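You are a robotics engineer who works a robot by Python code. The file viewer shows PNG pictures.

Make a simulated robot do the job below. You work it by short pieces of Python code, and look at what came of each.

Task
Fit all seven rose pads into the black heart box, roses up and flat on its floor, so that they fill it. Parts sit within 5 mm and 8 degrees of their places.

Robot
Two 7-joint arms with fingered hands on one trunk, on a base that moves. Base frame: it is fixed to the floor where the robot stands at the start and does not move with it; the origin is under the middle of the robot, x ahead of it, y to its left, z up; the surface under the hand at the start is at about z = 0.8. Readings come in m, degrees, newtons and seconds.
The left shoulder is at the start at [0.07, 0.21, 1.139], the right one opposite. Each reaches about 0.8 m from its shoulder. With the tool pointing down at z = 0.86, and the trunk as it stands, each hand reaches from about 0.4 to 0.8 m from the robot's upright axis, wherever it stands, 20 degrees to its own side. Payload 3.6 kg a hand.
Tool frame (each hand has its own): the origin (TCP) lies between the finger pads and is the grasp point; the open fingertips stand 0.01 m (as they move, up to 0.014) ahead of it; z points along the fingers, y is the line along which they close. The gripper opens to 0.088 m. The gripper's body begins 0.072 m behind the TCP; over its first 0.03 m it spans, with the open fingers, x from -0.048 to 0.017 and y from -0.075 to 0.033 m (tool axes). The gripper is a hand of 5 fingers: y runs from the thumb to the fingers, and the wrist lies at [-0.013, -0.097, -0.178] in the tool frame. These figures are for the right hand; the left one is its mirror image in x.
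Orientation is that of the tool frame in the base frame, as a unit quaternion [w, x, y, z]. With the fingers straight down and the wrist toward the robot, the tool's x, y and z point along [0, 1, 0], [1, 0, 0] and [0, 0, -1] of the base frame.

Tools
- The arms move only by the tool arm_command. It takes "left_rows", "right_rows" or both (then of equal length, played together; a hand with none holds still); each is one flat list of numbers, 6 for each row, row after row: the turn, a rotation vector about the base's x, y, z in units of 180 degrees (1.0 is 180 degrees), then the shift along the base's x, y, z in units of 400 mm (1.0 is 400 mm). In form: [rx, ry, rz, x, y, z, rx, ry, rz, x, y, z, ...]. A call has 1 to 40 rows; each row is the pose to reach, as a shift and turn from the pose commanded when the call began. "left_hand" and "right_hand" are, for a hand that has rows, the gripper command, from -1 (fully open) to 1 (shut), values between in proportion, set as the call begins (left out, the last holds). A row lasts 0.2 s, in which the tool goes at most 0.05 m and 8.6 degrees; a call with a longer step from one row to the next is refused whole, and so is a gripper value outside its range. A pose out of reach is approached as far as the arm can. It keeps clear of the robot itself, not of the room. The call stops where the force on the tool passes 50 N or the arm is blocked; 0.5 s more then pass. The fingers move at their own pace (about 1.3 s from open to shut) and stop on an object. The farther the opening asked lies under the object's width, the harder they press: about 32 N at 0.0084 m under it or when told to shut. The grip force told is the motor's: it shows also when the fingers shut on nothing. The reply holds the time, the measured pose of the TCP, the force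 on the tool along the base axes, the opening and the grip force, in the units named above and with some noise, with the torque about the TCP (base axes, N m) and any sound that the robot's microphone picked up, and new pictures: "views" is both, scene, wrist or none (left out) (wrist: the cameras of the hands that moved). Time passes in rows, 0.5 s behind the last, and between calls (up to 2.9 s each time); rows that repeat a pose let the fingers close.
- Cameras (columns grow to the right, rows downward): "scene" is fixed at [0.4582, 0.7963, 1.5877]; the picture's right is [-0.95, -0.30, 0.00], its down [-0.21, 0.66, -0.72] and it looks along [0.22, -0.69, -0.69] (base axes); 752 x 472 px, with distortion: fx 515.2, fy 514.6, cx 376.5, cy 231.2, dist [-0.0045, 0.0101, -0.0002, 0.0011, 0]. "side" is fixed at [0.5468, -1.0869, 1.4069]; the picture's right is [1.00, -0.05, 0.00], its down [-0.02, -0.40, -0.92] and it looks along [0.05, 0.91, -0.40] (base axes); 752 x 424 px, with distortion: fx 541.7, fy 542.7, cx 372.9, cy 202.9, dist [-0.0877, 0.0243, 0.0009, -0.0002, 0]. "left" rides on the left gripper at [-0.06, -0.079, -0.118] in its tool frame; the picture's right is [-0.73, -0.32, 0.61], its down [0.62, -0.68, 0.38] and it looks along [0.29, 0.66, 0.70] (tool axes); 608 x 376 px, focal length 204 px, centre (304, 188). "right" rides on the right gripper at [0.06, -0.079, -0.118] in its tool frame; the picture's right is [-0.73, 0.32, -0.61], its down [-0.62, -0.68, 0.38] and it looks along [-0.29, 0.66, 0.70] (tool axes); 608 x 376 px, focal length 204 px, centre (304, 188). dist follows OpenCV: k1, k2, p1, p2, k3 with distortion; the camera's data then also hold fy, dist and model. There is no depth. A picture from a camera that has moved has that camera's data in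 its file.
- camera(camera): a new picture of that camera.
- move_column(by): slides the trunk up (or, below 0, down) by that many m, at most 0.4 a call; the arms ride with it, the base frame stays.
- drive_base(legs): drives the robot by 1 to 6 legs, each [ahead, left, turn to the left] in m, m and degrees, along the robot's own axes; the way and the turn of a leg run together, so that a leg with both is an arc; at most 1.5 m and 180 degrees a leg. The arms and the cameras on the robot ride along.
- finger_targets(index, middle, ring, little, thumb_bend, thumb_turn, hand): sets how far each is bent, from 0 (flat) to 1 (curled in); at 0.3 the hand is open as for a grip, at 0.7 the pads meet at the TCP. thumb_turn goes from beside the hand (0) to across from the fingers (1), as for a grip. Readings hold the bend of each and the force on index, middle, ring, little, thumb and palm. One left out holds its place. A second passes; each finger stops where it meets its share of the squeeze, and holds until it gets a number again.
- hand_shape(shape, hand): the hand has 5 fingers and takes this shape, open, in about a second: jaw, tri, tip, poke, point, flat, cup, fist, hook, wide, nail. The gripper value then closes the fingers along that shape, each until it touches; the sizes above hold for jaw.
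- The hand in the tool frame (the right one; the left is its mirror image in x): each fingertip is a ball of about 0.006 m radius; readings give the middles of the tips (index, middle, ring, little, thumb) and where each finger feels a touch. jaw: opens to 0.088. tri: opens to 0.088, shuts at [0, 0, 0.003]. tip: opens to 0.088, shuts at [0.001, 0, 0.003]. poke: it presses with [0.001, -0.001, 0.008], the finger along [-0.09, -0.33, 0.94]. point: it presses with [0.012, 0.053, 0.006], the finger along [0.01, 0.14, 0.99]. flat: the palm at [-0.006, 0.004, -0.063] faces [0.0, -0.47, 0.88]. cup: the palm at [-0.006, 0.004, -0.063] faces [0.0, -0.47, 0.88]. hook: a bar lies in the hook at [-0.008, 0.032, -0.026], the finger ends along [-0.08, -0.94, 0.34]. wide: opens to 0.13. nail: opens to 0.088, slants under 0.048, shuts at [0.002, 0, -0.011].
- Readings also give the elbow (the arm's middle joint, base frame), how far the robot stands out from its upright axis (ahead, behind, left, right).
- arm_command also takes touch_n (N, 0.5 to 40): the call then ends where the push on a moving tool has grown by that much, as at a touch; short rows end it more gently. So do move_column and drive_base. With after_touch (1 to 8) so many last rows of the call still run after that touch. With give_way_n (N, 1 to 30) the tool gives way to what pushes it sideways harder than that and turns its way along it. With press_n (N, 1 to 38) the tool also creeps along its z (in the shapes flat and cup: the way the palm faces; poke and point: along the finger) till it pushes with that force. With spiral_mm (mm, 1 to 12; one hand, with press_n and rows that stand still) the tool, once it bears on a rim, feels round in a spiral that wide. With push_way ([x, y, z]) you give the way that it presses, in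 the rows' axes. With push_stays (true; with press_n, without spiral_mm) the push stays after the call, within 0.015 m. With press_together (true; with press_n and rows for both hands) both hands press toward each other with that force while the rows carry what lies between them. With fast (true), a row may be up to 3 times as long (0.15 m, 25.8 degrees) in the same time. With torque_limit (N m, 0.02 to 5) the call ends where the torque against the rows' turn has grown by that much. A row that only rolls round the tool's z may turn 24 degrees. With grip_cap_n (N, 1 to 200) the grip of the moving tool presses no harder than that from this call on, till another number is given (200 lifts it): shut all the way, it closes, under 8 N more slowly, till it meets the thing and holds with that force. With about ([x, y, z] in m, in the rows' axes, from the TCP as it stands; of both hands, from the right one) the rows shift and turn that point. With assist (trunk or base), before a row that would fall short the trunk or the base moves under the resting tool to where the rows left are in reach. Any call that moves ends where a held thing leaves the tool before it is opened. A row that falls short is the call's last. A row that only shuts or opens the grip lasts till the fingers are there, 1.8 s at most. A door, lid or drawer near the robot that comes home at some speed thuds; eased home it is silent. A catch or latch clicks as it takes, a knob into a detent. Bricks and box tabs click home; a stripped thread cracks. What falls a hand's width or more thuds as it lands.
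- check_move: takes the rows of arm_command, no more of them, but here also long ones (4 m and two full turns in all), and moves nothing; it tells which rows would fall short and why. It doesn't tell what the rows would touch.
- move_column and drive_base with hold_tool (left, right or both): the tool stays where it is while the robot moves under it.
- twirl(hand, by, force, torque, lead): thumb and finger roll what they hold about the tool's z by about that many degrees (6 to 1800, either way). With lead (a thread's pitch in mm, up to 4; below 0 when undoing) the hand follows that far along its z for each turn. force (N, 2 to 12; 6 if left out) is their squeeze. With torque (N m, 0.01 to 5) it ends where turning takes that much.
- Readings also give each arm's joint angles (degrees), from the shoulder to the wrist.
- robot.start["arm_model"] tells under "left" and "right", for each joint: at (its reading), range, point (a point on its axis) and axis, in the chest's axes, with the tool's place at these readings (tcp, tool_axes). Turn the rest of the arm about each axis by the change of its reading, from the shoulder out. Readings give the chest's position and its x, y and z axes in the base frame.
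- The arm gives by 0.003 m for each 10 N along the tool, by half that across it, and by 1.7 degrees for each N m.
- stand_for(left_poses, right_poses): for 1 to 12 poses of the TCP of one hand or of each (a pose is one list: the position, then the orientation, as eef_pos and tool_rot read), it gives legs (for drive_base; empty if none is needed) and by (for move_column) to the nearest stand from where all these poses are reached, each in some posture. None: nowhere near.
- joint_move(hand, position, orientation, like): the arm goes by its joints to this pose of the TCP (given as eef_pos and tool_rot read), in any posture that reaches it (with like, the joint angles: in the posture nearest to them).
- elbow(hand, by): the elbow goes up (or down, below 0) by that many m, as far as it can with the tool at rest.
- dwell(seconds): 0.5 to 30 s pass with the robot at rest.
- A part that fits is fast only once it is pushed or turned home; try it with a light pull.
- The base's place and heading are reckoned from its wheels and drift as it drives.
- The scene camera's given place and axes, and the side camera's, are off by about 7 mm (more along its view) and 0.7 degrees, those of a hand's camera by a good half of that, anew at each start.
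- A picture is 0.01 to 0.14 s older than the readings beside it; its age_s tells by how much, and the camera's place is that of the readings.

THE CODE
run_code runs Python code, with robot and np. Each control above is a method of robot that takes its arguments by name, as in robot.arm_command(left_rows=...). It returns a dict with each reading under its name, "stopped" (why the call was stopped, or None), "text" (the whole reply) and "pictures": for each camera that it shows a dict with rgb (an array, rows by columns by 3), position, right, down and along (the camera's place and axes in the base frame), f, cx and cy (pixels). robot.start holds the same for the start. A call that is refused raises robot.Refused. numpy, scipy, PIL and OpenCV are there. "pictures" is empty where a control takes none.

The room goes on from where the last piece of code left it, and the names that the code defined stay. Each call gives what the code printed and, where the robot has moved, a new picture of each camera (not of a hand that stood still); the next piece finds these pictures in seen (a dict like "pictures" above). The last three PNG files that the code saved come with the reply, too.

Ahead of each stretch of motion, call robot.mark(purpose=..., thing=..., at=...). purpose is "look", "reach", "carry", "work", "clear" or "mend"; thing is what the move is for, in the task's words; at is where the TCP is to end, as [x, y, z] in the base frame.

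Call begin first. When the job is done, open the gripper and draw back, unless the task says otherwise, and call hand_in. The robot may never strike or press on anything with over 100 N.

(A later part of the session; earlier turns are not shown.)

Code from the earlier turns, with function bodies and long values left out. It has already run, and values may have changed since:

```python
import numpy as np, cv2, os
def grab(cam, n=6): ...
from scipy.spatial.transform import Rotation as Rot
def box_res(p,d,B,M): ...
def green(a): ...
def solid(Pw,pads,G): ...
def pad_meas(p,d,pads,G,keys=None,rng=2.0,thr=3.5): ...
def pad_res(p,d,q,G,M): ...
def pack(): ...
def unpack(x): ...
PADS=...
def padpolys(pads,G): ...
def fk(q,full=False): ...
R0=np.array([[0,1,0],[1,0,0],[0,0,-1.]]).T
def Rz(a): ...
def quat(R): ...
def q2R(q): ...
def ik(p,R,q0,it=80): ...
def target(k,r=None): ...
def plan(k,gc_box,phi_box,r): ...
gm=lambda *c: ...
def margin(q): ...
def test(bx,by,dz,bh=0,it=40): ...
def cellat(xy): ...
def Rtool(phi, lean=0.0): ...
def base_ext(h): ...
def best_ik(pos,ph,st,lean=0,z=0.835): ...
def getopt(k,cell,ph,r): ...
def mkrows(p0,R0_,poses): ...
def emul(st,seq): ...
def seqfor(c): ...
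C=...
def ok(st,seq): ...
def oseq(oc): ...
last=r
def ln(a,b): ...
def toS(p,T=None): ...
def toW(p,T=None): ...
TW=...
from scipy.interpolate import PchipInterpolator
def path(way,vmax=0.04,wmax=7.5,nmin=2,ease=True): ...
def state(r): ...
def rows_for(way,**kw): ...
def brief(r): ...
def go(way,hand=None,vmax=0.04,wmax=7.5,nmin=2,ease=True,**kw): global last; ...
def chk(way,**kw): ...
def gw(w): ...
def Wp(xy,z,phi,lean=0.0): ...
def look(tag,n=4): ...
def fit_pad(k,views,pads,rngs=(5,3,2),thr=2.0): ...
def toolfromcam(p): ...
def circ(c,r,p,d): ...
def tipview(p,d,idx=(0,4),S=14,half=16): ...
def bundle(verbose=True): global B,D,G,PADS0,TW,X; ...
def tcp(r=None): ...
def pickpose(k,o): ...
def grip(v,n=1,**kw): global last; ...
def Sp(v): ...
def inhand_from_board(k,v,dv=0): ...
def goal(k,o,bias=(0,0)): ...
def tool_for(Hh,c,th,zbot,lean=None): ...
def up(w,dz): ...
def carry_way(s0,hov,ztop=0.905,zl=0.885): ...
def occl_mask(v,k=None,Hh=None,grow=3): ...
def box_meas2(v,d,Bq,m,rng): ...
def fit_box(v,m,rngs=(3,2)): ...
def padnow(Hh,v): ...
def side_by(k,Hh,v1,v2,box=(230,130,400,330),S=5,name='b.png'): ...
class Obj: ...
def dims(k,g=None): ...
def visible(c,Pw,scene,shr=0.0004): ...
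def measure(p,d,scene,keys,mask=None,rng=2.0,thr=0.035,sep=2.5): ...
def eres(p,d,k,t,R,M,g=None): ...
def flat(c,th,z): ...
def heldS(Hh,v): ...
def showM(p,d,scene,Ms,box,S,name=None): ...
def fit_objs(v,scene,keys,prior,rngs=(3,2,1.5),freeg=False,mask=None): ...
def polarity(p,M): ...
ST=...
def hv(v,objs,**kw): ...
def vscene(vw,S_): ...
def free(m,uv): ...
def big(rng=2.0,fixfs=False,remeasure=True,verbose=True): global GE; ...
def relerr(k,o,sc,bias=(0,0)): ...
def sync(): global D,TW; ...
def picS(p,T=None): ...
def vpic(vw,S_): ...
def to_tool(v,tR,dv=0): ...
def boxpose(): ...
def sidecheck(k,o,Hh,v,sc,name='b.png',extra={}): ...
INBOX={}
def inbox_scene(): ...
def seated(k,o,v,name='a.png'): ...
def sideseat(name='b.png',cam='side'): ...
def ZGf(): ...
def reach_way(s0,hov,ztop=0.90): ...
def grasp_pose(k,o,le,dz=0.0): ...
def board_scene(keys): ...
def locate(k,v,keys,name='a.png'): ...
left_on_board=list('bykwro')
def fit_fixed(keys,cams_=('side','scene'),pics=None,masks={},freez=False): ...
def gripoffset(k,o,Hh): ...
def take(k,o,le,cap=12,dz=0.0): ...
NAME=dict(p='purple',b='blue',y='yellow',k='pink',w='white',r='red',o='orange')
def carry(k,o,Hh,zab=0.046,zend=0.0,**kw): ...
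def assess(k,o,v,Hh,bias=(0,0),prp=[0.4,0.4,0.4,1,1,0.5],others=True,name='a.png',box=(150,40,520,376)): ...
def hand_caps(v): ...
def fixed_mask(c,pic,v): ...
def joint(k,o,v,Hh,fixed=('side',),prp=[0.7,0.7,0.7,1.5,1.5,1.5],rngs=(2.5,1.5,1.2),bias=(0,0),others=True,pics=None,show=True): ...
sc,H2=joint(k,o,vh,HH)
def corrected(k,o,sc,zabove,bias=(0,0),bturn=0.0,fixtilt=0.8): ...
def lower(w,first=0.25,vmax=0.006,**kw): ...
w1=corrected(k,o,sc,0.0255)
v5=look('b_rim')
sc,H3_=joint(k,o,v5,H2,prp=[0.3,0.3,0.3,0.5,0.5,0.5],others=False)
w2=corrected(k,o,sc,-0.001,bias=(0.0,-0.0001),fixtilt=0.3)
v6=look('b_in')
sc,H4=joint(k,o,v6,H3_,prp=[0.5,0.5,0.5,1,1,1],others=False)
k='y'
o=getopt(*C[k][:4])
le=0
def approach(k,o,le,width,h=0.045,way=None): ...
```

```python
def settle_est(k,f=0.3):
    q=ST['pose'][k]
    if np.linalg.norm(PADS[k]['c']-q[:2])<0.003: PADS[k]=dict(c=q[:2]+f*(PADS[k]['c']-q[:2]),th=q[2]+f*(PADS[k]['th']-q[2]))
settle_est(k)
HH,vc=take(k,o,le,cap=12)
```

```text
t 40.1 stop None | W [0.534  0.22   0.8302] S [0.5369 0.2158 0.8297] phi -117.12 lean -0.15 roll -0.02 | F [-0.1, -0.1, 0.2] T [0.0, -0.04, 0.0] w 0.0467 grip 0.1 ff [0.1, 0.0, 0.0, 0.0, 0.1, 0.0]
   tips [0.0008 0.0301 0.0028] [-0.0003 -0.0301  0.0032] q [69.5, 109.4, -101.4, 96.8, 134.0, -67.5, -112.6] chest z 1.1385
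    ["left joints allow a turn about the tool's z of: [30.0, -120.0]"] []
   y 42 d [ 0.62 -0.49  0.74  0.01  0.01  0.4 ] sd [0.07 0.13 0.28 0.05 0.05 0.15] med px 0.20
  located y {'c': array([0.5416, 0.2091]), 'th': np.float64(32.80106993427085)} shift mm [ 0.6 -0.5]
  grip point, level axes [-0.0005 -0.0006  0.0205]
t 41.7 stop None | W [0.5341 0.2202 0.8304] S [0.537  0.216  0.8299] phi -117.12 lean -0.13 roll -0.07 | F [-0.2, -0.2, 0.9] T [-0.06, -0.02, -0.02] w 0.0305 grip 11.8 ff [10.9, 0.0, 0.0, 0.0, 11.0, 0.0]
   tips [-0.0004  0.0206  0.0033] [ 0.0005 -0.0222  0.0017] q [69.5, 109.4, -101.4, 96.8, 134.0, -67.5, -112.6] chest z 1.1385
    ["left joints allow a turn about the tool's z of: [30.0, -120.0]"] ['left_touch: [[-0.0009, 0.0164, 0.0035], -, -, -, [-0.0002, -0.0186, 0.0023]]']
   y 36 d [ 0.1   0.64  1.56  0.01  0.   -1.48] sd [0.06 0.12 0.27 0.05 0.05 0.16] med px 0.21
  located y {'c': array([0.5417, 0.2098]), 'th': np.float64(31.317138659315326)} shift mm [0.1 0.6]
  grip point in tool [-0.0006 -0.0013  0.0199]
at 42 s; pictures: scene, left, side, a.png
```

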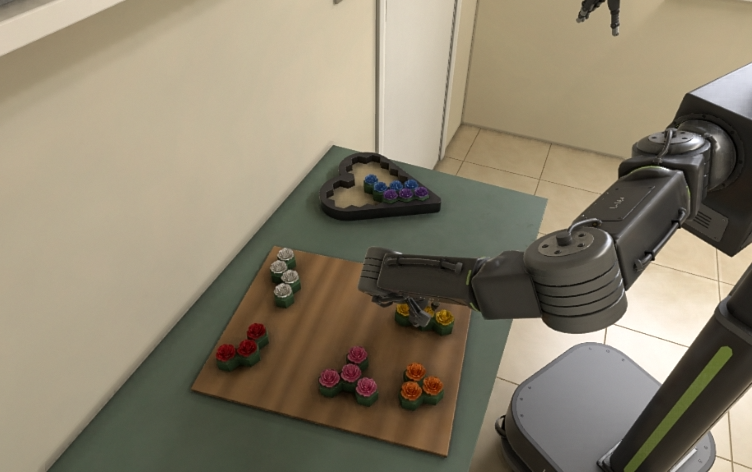

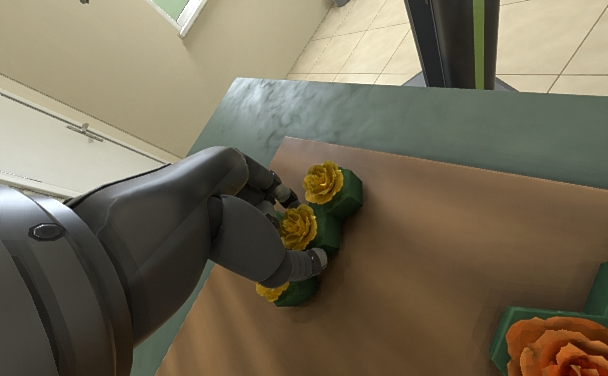

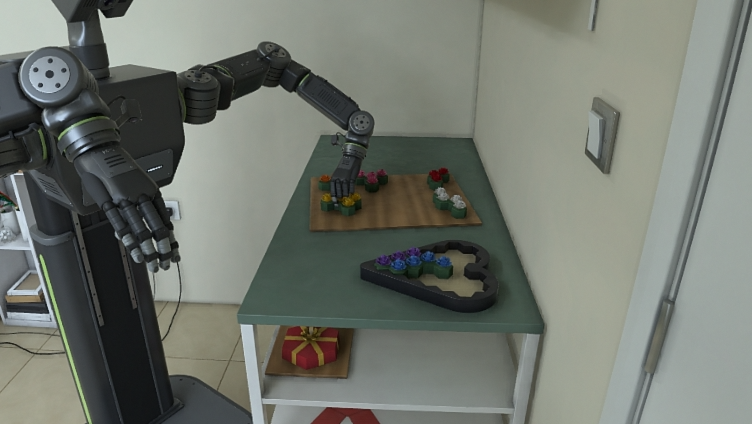

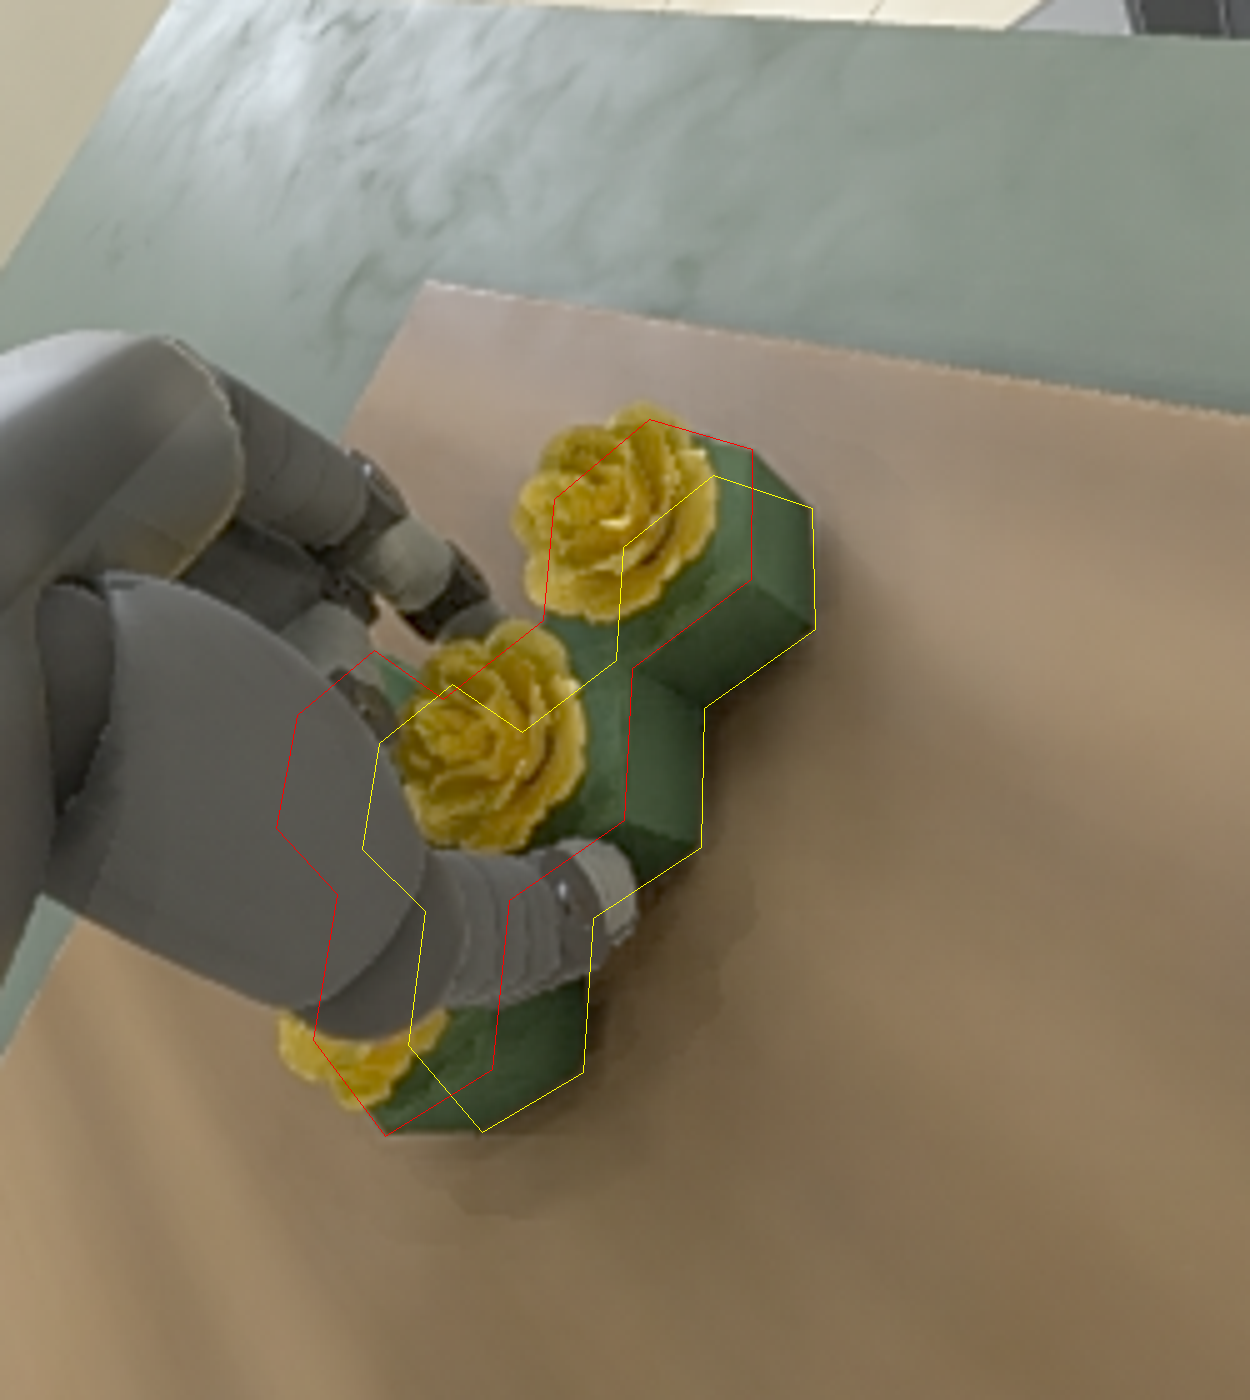

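```python
vh=carry(k,o,HH,zend=0.010)
if vh is not None:
    left_on_board.remove(k)
    sc,H2=joint(k,o,vh,HH); print('grip point',gripoffset(k,o,H2)); side_by(k,HH,vc,vh,box=(230,130,400,330),name='c.png')
```

```text
23 every row is in reach
t 47.3 stop None | W [ 0.7149 -0.1717  0.8756] S [ 0.7133 -0.178   0.8751] phi 26.68 lean 0.06 roll -0.15 | F [-0.1, -1.0, 0.3] T [0.01, 0.0, 0.01] w 0.0286 grip 12.1 ff [10.8, 0.0, 0.0, 0.1, 10.9, 0.0]
   tips [-0.0001  0.0202  0.0029] [ 0.0004 -0.0211  0.002 ] q [97.5, 35.7, -118.2, 77.6, 65.1, -80.0, 112.9] chest z 1.1372
    ["left joints allow a turn about the tool's z of: [80.0, -30.0]"] ['left_touch: [[-0.0001, 0.0172, 0.0031], -, -, -, [0.0001, -0.0177, 0.0012]]']
  hand [ 1.38  1.9   1.74  0.02 -0.03  0.02] slip [ 0.18  0.76 -0.61 -3.78  1.64  1.28] {'box': 91, 'y': 50, 'p': 0, 'b': 5} {'side': 45}
    p  pad error in box frame mm [ 0.3 -0.2] turn 0.00 above floor 0.0 tilt [0. 0.]
    b  pad error in box frame mm [-1.02  1.45] turn -1.02 above floor 0.0 tilt [0. 0.]
 HELD  pad error in box frame mm [-0.32  0.46] turn 1.26 above floor 45.6 tilt [1.41 3.79]
grip point [-0.001  -0.0018  0.0203]
at 47 s; pictures: scene, left, side, a.png, b.png, c.png
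```

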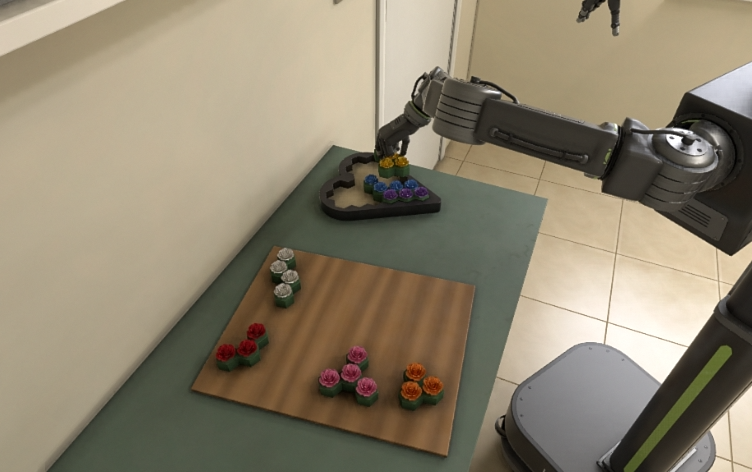

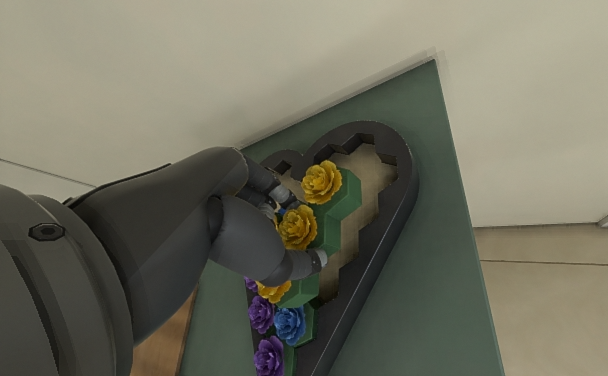

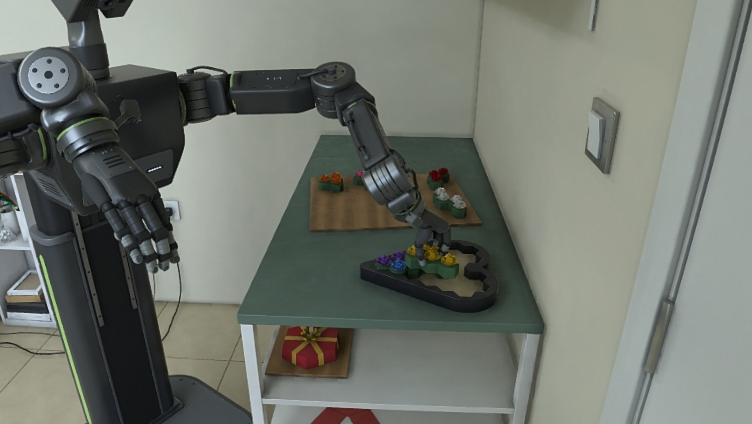

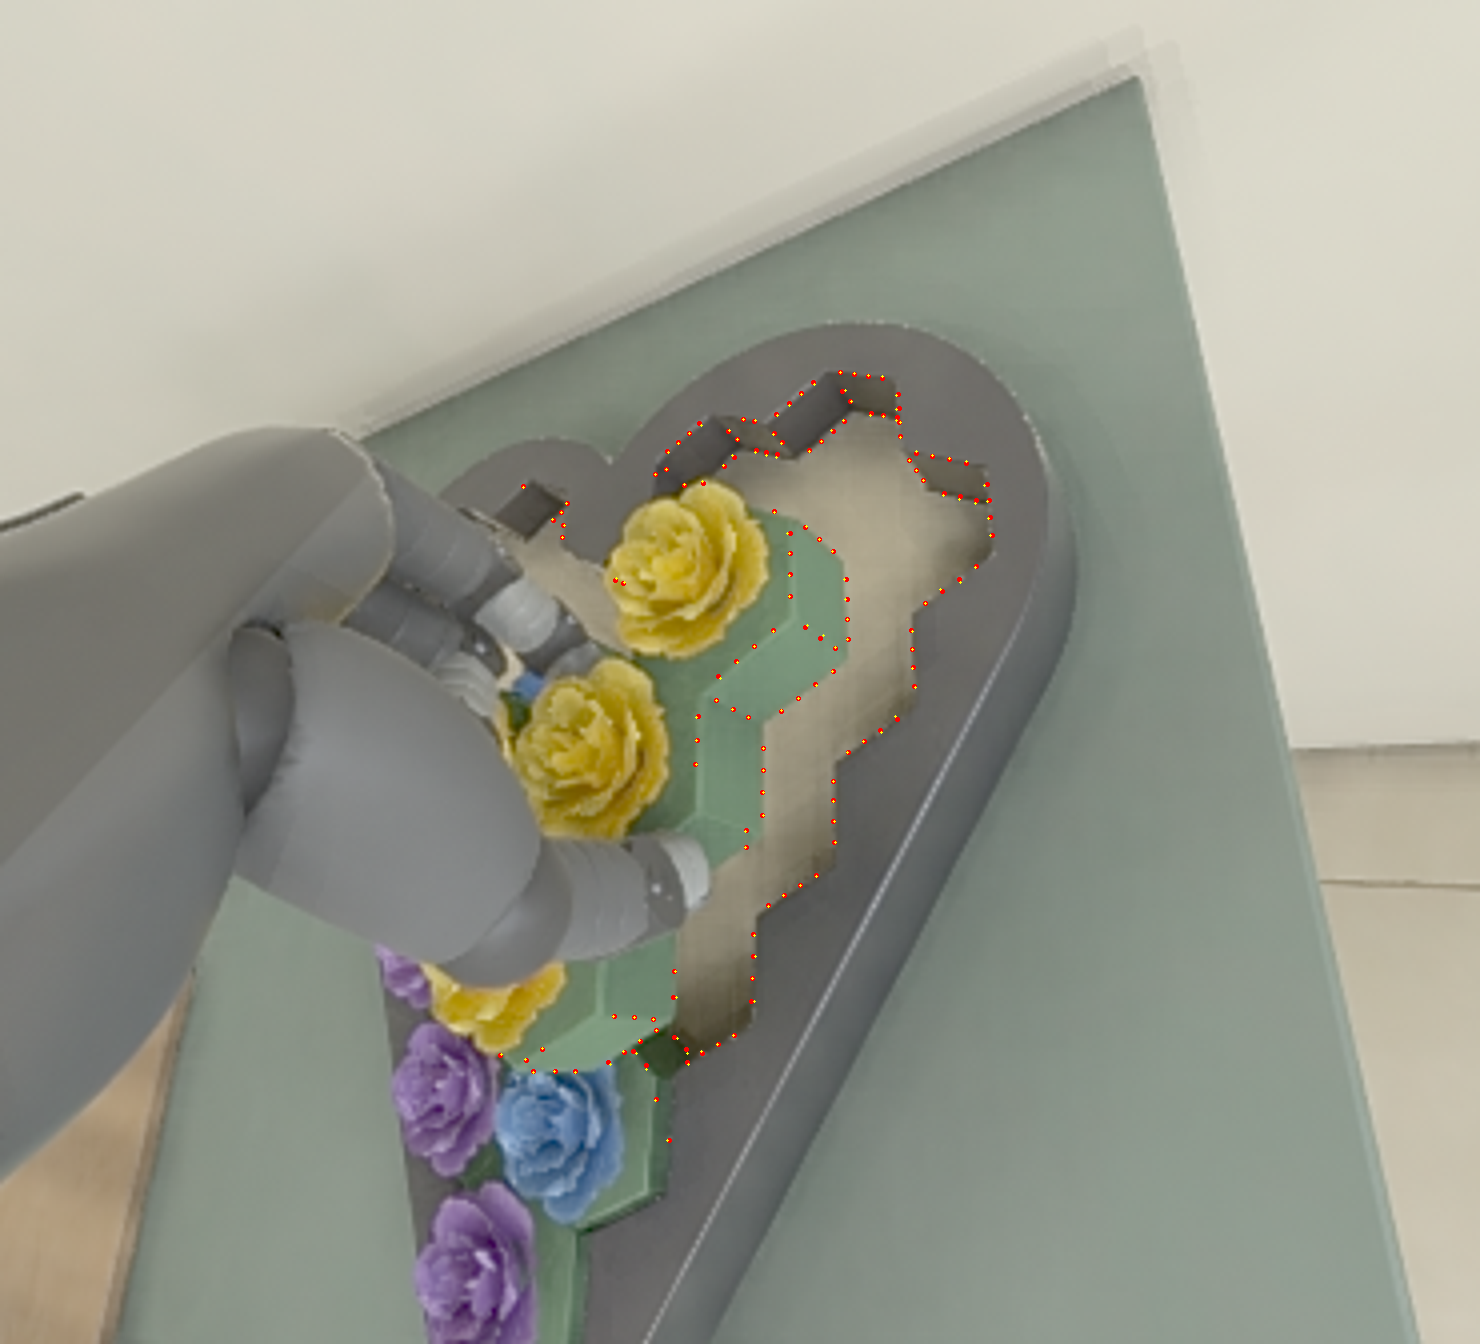

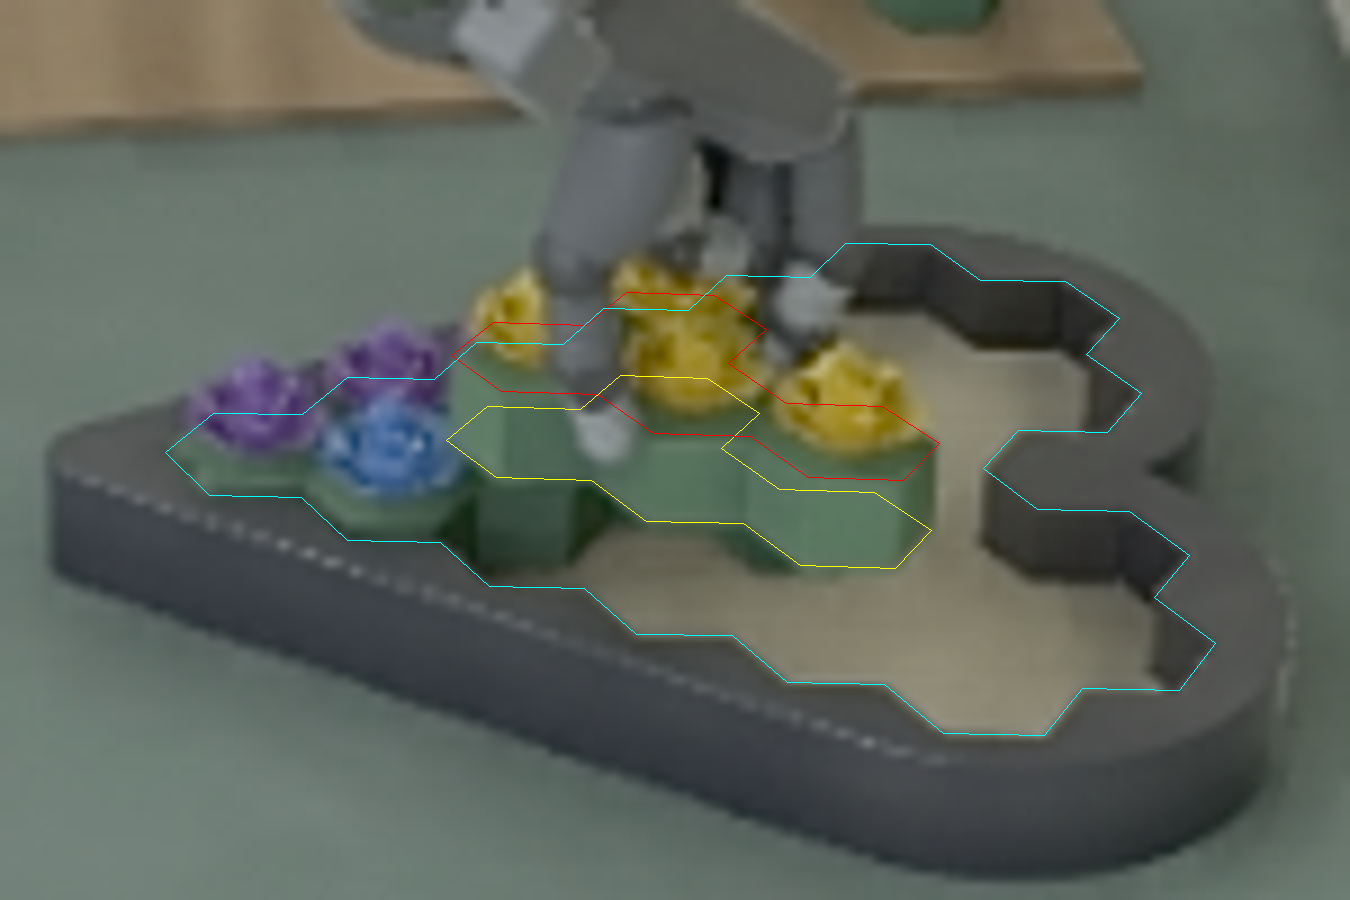

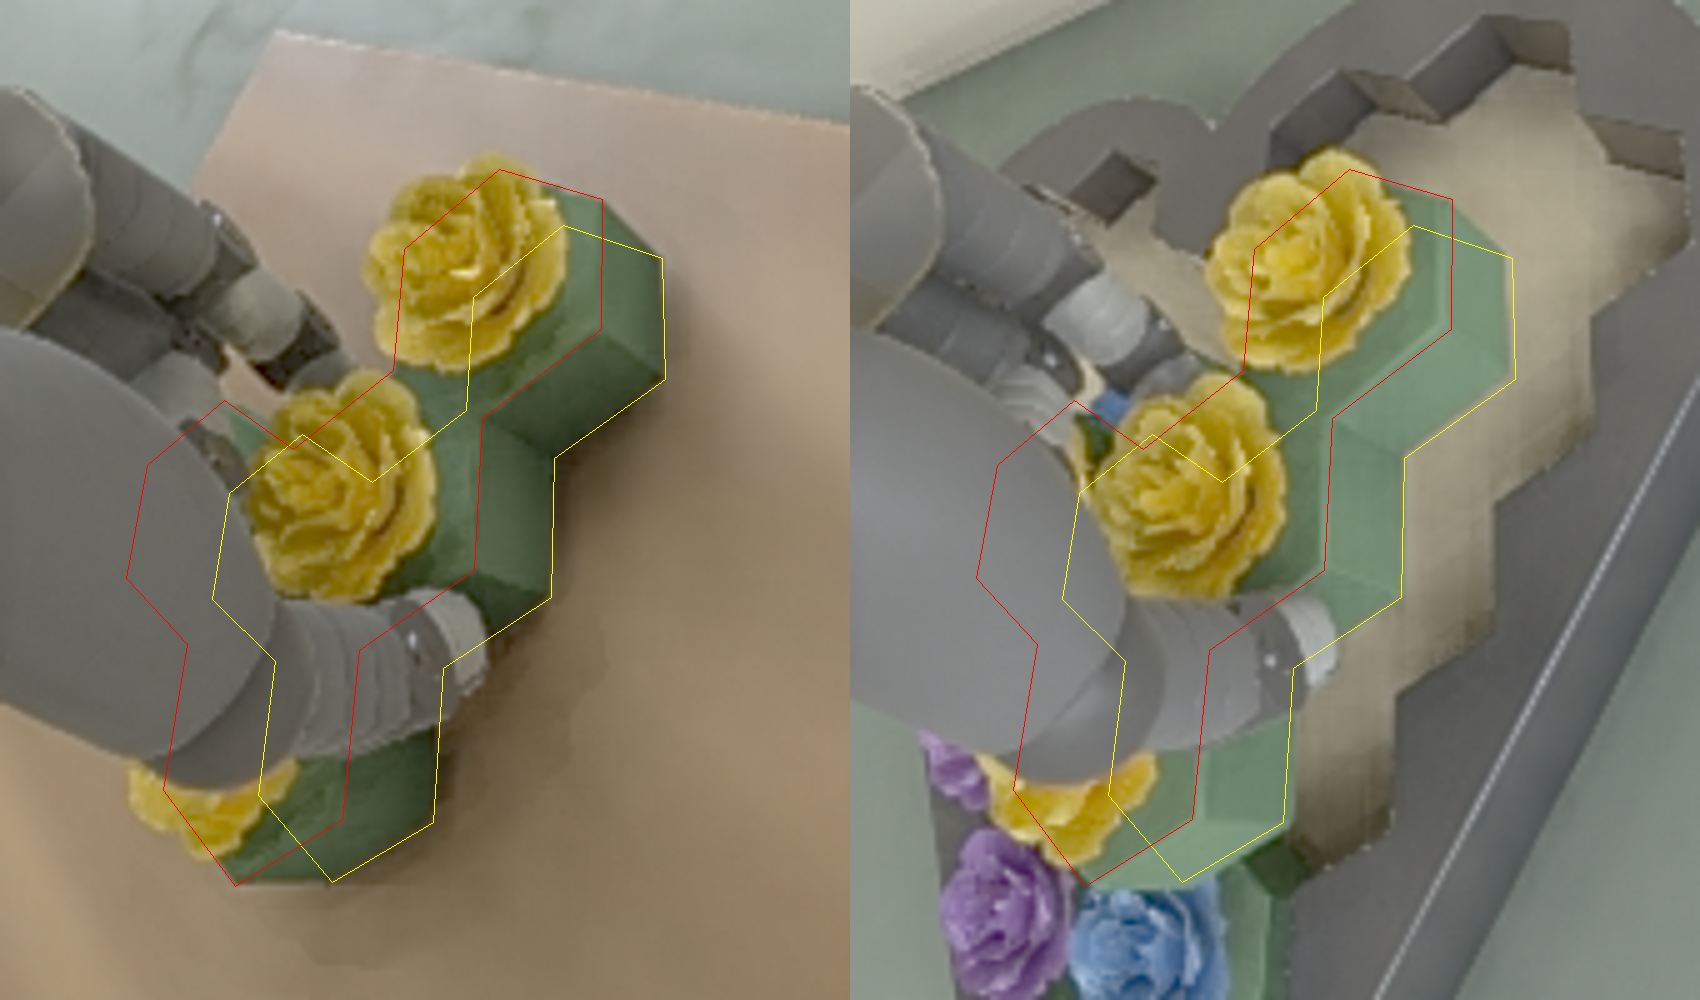

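```python
def Rtool(phi,lean=0.0,roll=0.0):
    return Rz(phi)@R0@Rot.from_euler('x',roll,degrees=True).as_matrix()@Rot.from_euler('y',lean,degrees=True).as_matrix()
def angles(R):
    y=R[:,1]; phi=np.degrees(np.arctan2(y[1],y[0])); roll=-np.degrees(np.arcsin(y[2])); Lm=Rtool(phi,0,roll).T@R
    return phi,np.degrees(np.arctan2(Lm[0,2],Lm[0,0])),roll
print(angles(Rtool(20,5,3)))
def state(r):
    p,R=tcp(r); return (p,*angles(R))
def w4(w): return (w[0],w[1],w[2],w[3] if len(w)>3 else 0.0)
def path(way,vmax=0.04,wmax=7.5,nmin=2,ease=True):
    Wq=np.array([np.r_[w4(w)[0],w4(w)[1:]] for w in way],float)
    cost=lambda Q:np.maximum(np.linalg.norm(np.diff(Q[:,:3],axis=0),axis=1)/vmax,np.linalg.norm(np.diff(Q[:,3:],axis=0),axis=1)/wmax)
    u=np.r_[0,np.cumsum(cost(Wq)+1e-6)]; f=PchipInterpolator(u,Wq); uu=np.linspace(0,u[-1],400); c=np.r_[0,np.cumsum(cost(f(uu))+1e-9)]
    L=c[-1]; n=max(nmin,int(np.ceil(L+(2 if ease else 0)))); sp=np.ones(n)
    if ease and n>=4: sp[0]=sp[-1]=0.33; sp[1]=sp[-2]=0.7
    return f(np.interp(np.cumsum(sp)/sp.sum()*L,c,uu))
def rows_for(way,**kw):
    p,R=tcp(last); Q=path([state(last)]+list(way),**kw)
    return mkrows(p,R,[(q[:3],Rtool(*q[3:])) for q in Q])
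def brief(r):
    p,ph,le,ro=state(r); t=np.array(r['left_fingertips'])
    print('t',r['t'],'stop',r['stopped'],'| S',toS(p),'phi %.2f lean %.2f roll %.2f'%(ph,le,ro),'| F',r['left_ft_force'],'T',r['left_ft_torque'],'w',r['left_gripper_width'],'grip',r['left_grasp_force'],'ff',r['left_finger forces'])
    ex=[l for l in r['text'].split('\n') if (not l.startswith(('left','right_','t:','trunk','robot x','stands','chest','stopped'))) or l.startswith('left_touch')]
    print('   tips',t[0],t[4],'q',r['left_joint angles'],'chest z',r['chest position'][2],ex)
def up(w,dz): return (w[0]+[0,0,dz],*w[1:])
def mixw(a,b,f,z): a=w4(a); b=w4(b); return (np.r_[a[0][:2]*(1-f)+b[0][:2]*f,z],*[a[i]*(1-f)+b[i]*f for i in (1,2,3)])
def carry_way(s0,hov,ztop=0.905,zl=0.885): return [mixw(s0,hov,f,z) for f,z in [(0,s0[0][2]+0.03),(0.04,zl),(0.2,ztop),(0.8,ztop),(0.97,(hov[0][2]+ztop)/2+0.003)]]+[hov]
def reach_way(s0,hov,ztop=0.90): return [mixw(s0,hov,f,z) for f,z in [(0,max(s0[0][2]+0.02,0.862)),(0.04,0.882),(0.2,ztop),(0.75,ztop)]]+[hov]
def lower(w,first=0.25,vmax=0.006,**kw):
    s0=state(last); wm=(np.r_[w[0][:2],s0[0][2]+first*(w[0][2]-s0[0][2])],*w[1:]); return go([wm,w],vmax=vmax,**kw)
def corrected(k,o,sc,zabove,bias=(0,0),bturn=0.0,fixtilt=0.85):
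    tb,Rb=sc['box']; tp,Rp=sc[k]; p,R=tcp(last); pS=toS(p); RS=Rz(TW[3])@R
    t_in=RS.T@(tp-pS); R_in=RS.T@Rp
    phi,le,ro=angles(Rb@Rz(o['r']+bturn)@R_in.T); _,_,le0,ro0=state(last); le=le0+fixtilt*(le-le0); ro=ro0+fixtilt*(ro-ro0)
    pn=tb+Rb@np.r_[target(k)[0]+np.array(bias),zabove]-Rtool(phi,le,ro)@t_in
    return (toW(pn),phi-TW[3],le,ro)
pics={c:grab(c,8) for c in ('side','scene')}
sc,H2=joint(k,o,vh,H2,pics=pics,prp=[1,1,1,2,2,2],others=False,rngs=(2,1.5,1.2))
sc,H2=joint(k,o,vh,H2,pics=pics,prp=[1,1,1,2,2,2],others=False,rngs=(2,1.5,1.2))
sc_,H_=joint(k,o,vh,H2,pics={'side':pics['side']},prp=[1,1,1,2,2,2],others=False,rngs=(1.5,1.2),show=False)
sc_,H_=joint(k,o,vh,H2,pics={'scene':pics['scene']},prp=[1,1,1,2,2,2],others=False,rngs=(1.5,1.2),show=False)
print('grip point',gripoffset(k,o,H2))
w1=corrected(k,o,sc,0.026); print(w1,state(last)); chk([w1,up(w1,-0.016)])
```

```text
(np.float64(19.999999999999996), np.float64(5.0), np.float64(3.0000000000000004))
  hand [1.41 1.73 2.05 0.08 0.05 0.  ] slip [-0.05 -0.14  0.23  0.44 -0.25  0.  ] {'box': 89, 'y': 50} {'side': 43, 'scene': 29}
 HELD  pad error in box frame mm [-0.26  0.34] turn 1.26 above floor 46.2 tilt [1.28 3.28]
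  hand [1.41 1.74 1.98 0.07 0.04 0.03] slip [ 0.   -0.01  0.07 -0.01 -0.   -0.05] {'box': 88, 'y': 50} {'side': 43, 'scene': 28}
 HELD  pad error in box frame mm [-0.25  0.33] turn 1.23 above floor 46.2 tilt [1.26 3.3 ]
  hand [ 1.35  0.86  1.2  -0.07  0.06  0.12] slip [-0.1   0.01  0.03 -0.52 -0.28 -0.13] {'box': 43, 'y': 50} {'side': 42}
 HELD  pad error in box frame mm [-0.22 -0.78] turn 1.17 above floor 45.4 tilt [0.95 3.93]
  hand [ 1.24 -0.26  0.94  0.11  0.04  0.07] slip [-0.19 -0.05  0.18 -0.19 -0.8  -0.33] {'box': 47, 'y': 49} {'scene': 30}
 HELD  pad error in box frame mm [-0.1  -1.77] turn 0.94 above floor 45.3 tilt [0.48 3.38]
grip point [-0.001  -0.0018  0.02  ]
(array([ 0.7145, -0.1731,  0.855 ]), np.float64(25.369056595990138), np.float64(1.9143233152092973), np.float64(-2.220051500849677)) (array([ 0.7149, -0.1717,  0.8756]), np.float64(26.68235376452175), np.float64(0.056487221166456415), np.float64(0.14688679985558126))
3 every row is in reach
at 47 s; pictures: scene, side, a.png, b.png
```

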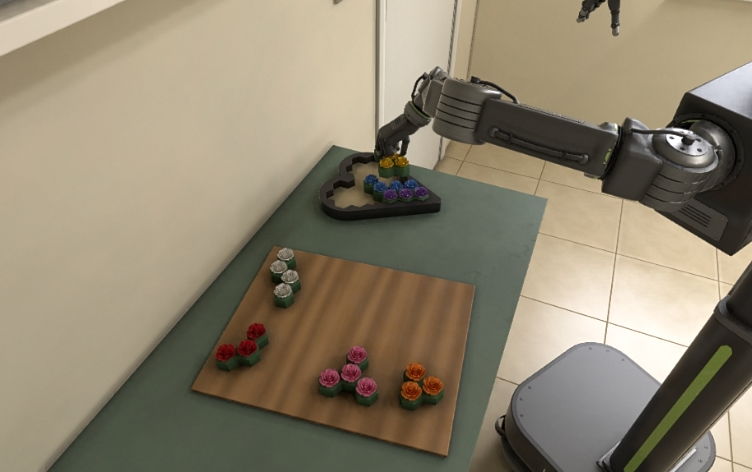

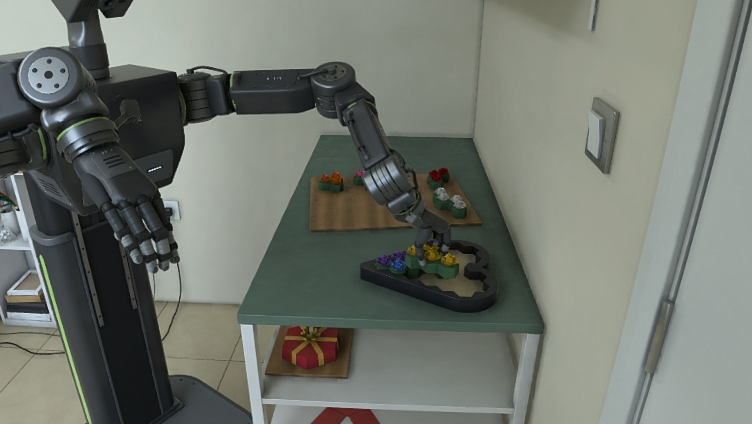

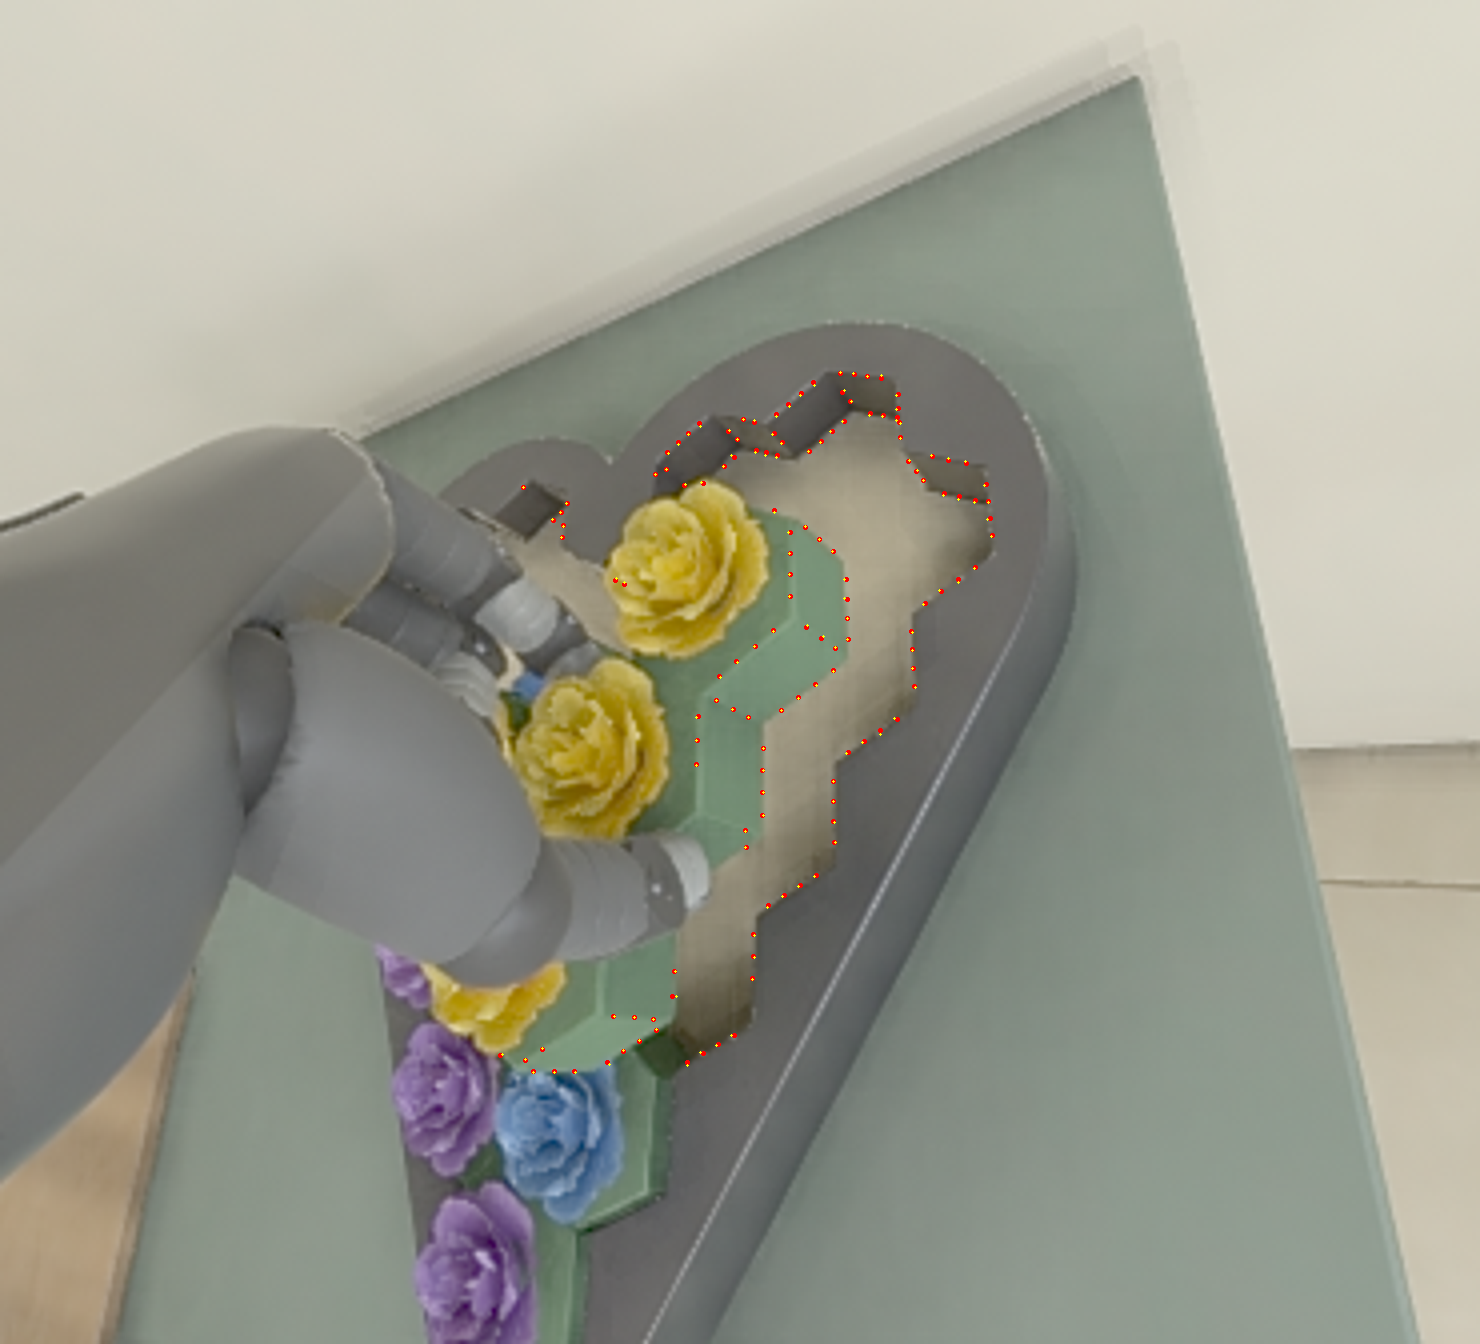

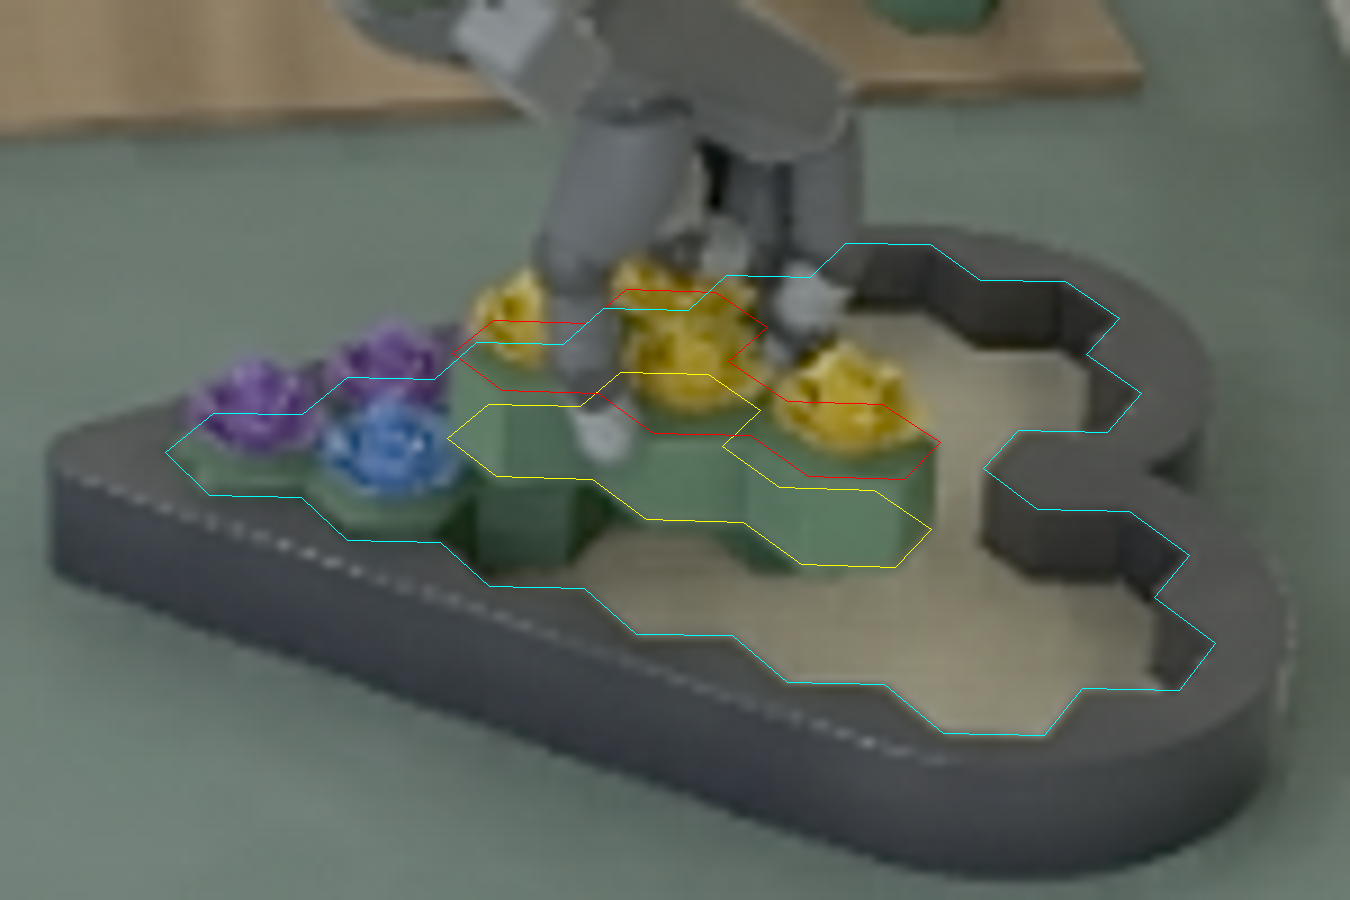

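```python
r=lower(w1,first=0.3,touch_n=2.5,vmax=0.005,wmax=2.0,ease=False)
v5=look('y_rim'); pics={c:grab(c,8) for c in ('side','scene')}
sc,H3_=joint(k,o,v5,H2,pics=pics,prp=[0.4,0.4,0.4,0.8,0.8,0.8],others=False,rngs=(3.5,2.5,1.5,1.2))
side_by(k,H2,vh,v5,box=(230,130,400,330),name='c.png')
```

```text
t 48.8 stop None | S [ 0.7131 -0.1774  0.855 ] phi 25.43 lean 1.73 roll -2.25 | F [0.5, 0.9, -0.2] T [0.02, -0.01, 0.0] w 0.0286 grip 12.3 ff [10.8, 0.1, 0.0, 0.1, 10.9, 0.1]
   tips [-0.0001  0.0202  0.0029] [ 0.0004 -0.0211  0.002 ] q [98.1, 31.7, -125.7, 75.6, 66.6, -76.0, 115.2] chest z 1.1416 ['left_touch: [[0.0002, 0.0171, 0.0031], -, -, -, [0.0001, -0.0175, 0.0015]]']
  hand [ 2.35  0.34  0.56 -0.01  0.07 -0.02] slip [-0.03 -0.02  0.15  0.05  0.05  0.03] {'box': 87, 'y': 49} {'side': 56, 'scene': 26}
 HELD  pad error in box frame mm [1.1  0.51] turn 0.02 above floor 25.2 tilt [0.17 0.67]
at 49 s; pictures: scene, left, side, a.png, b.png, c.png
```

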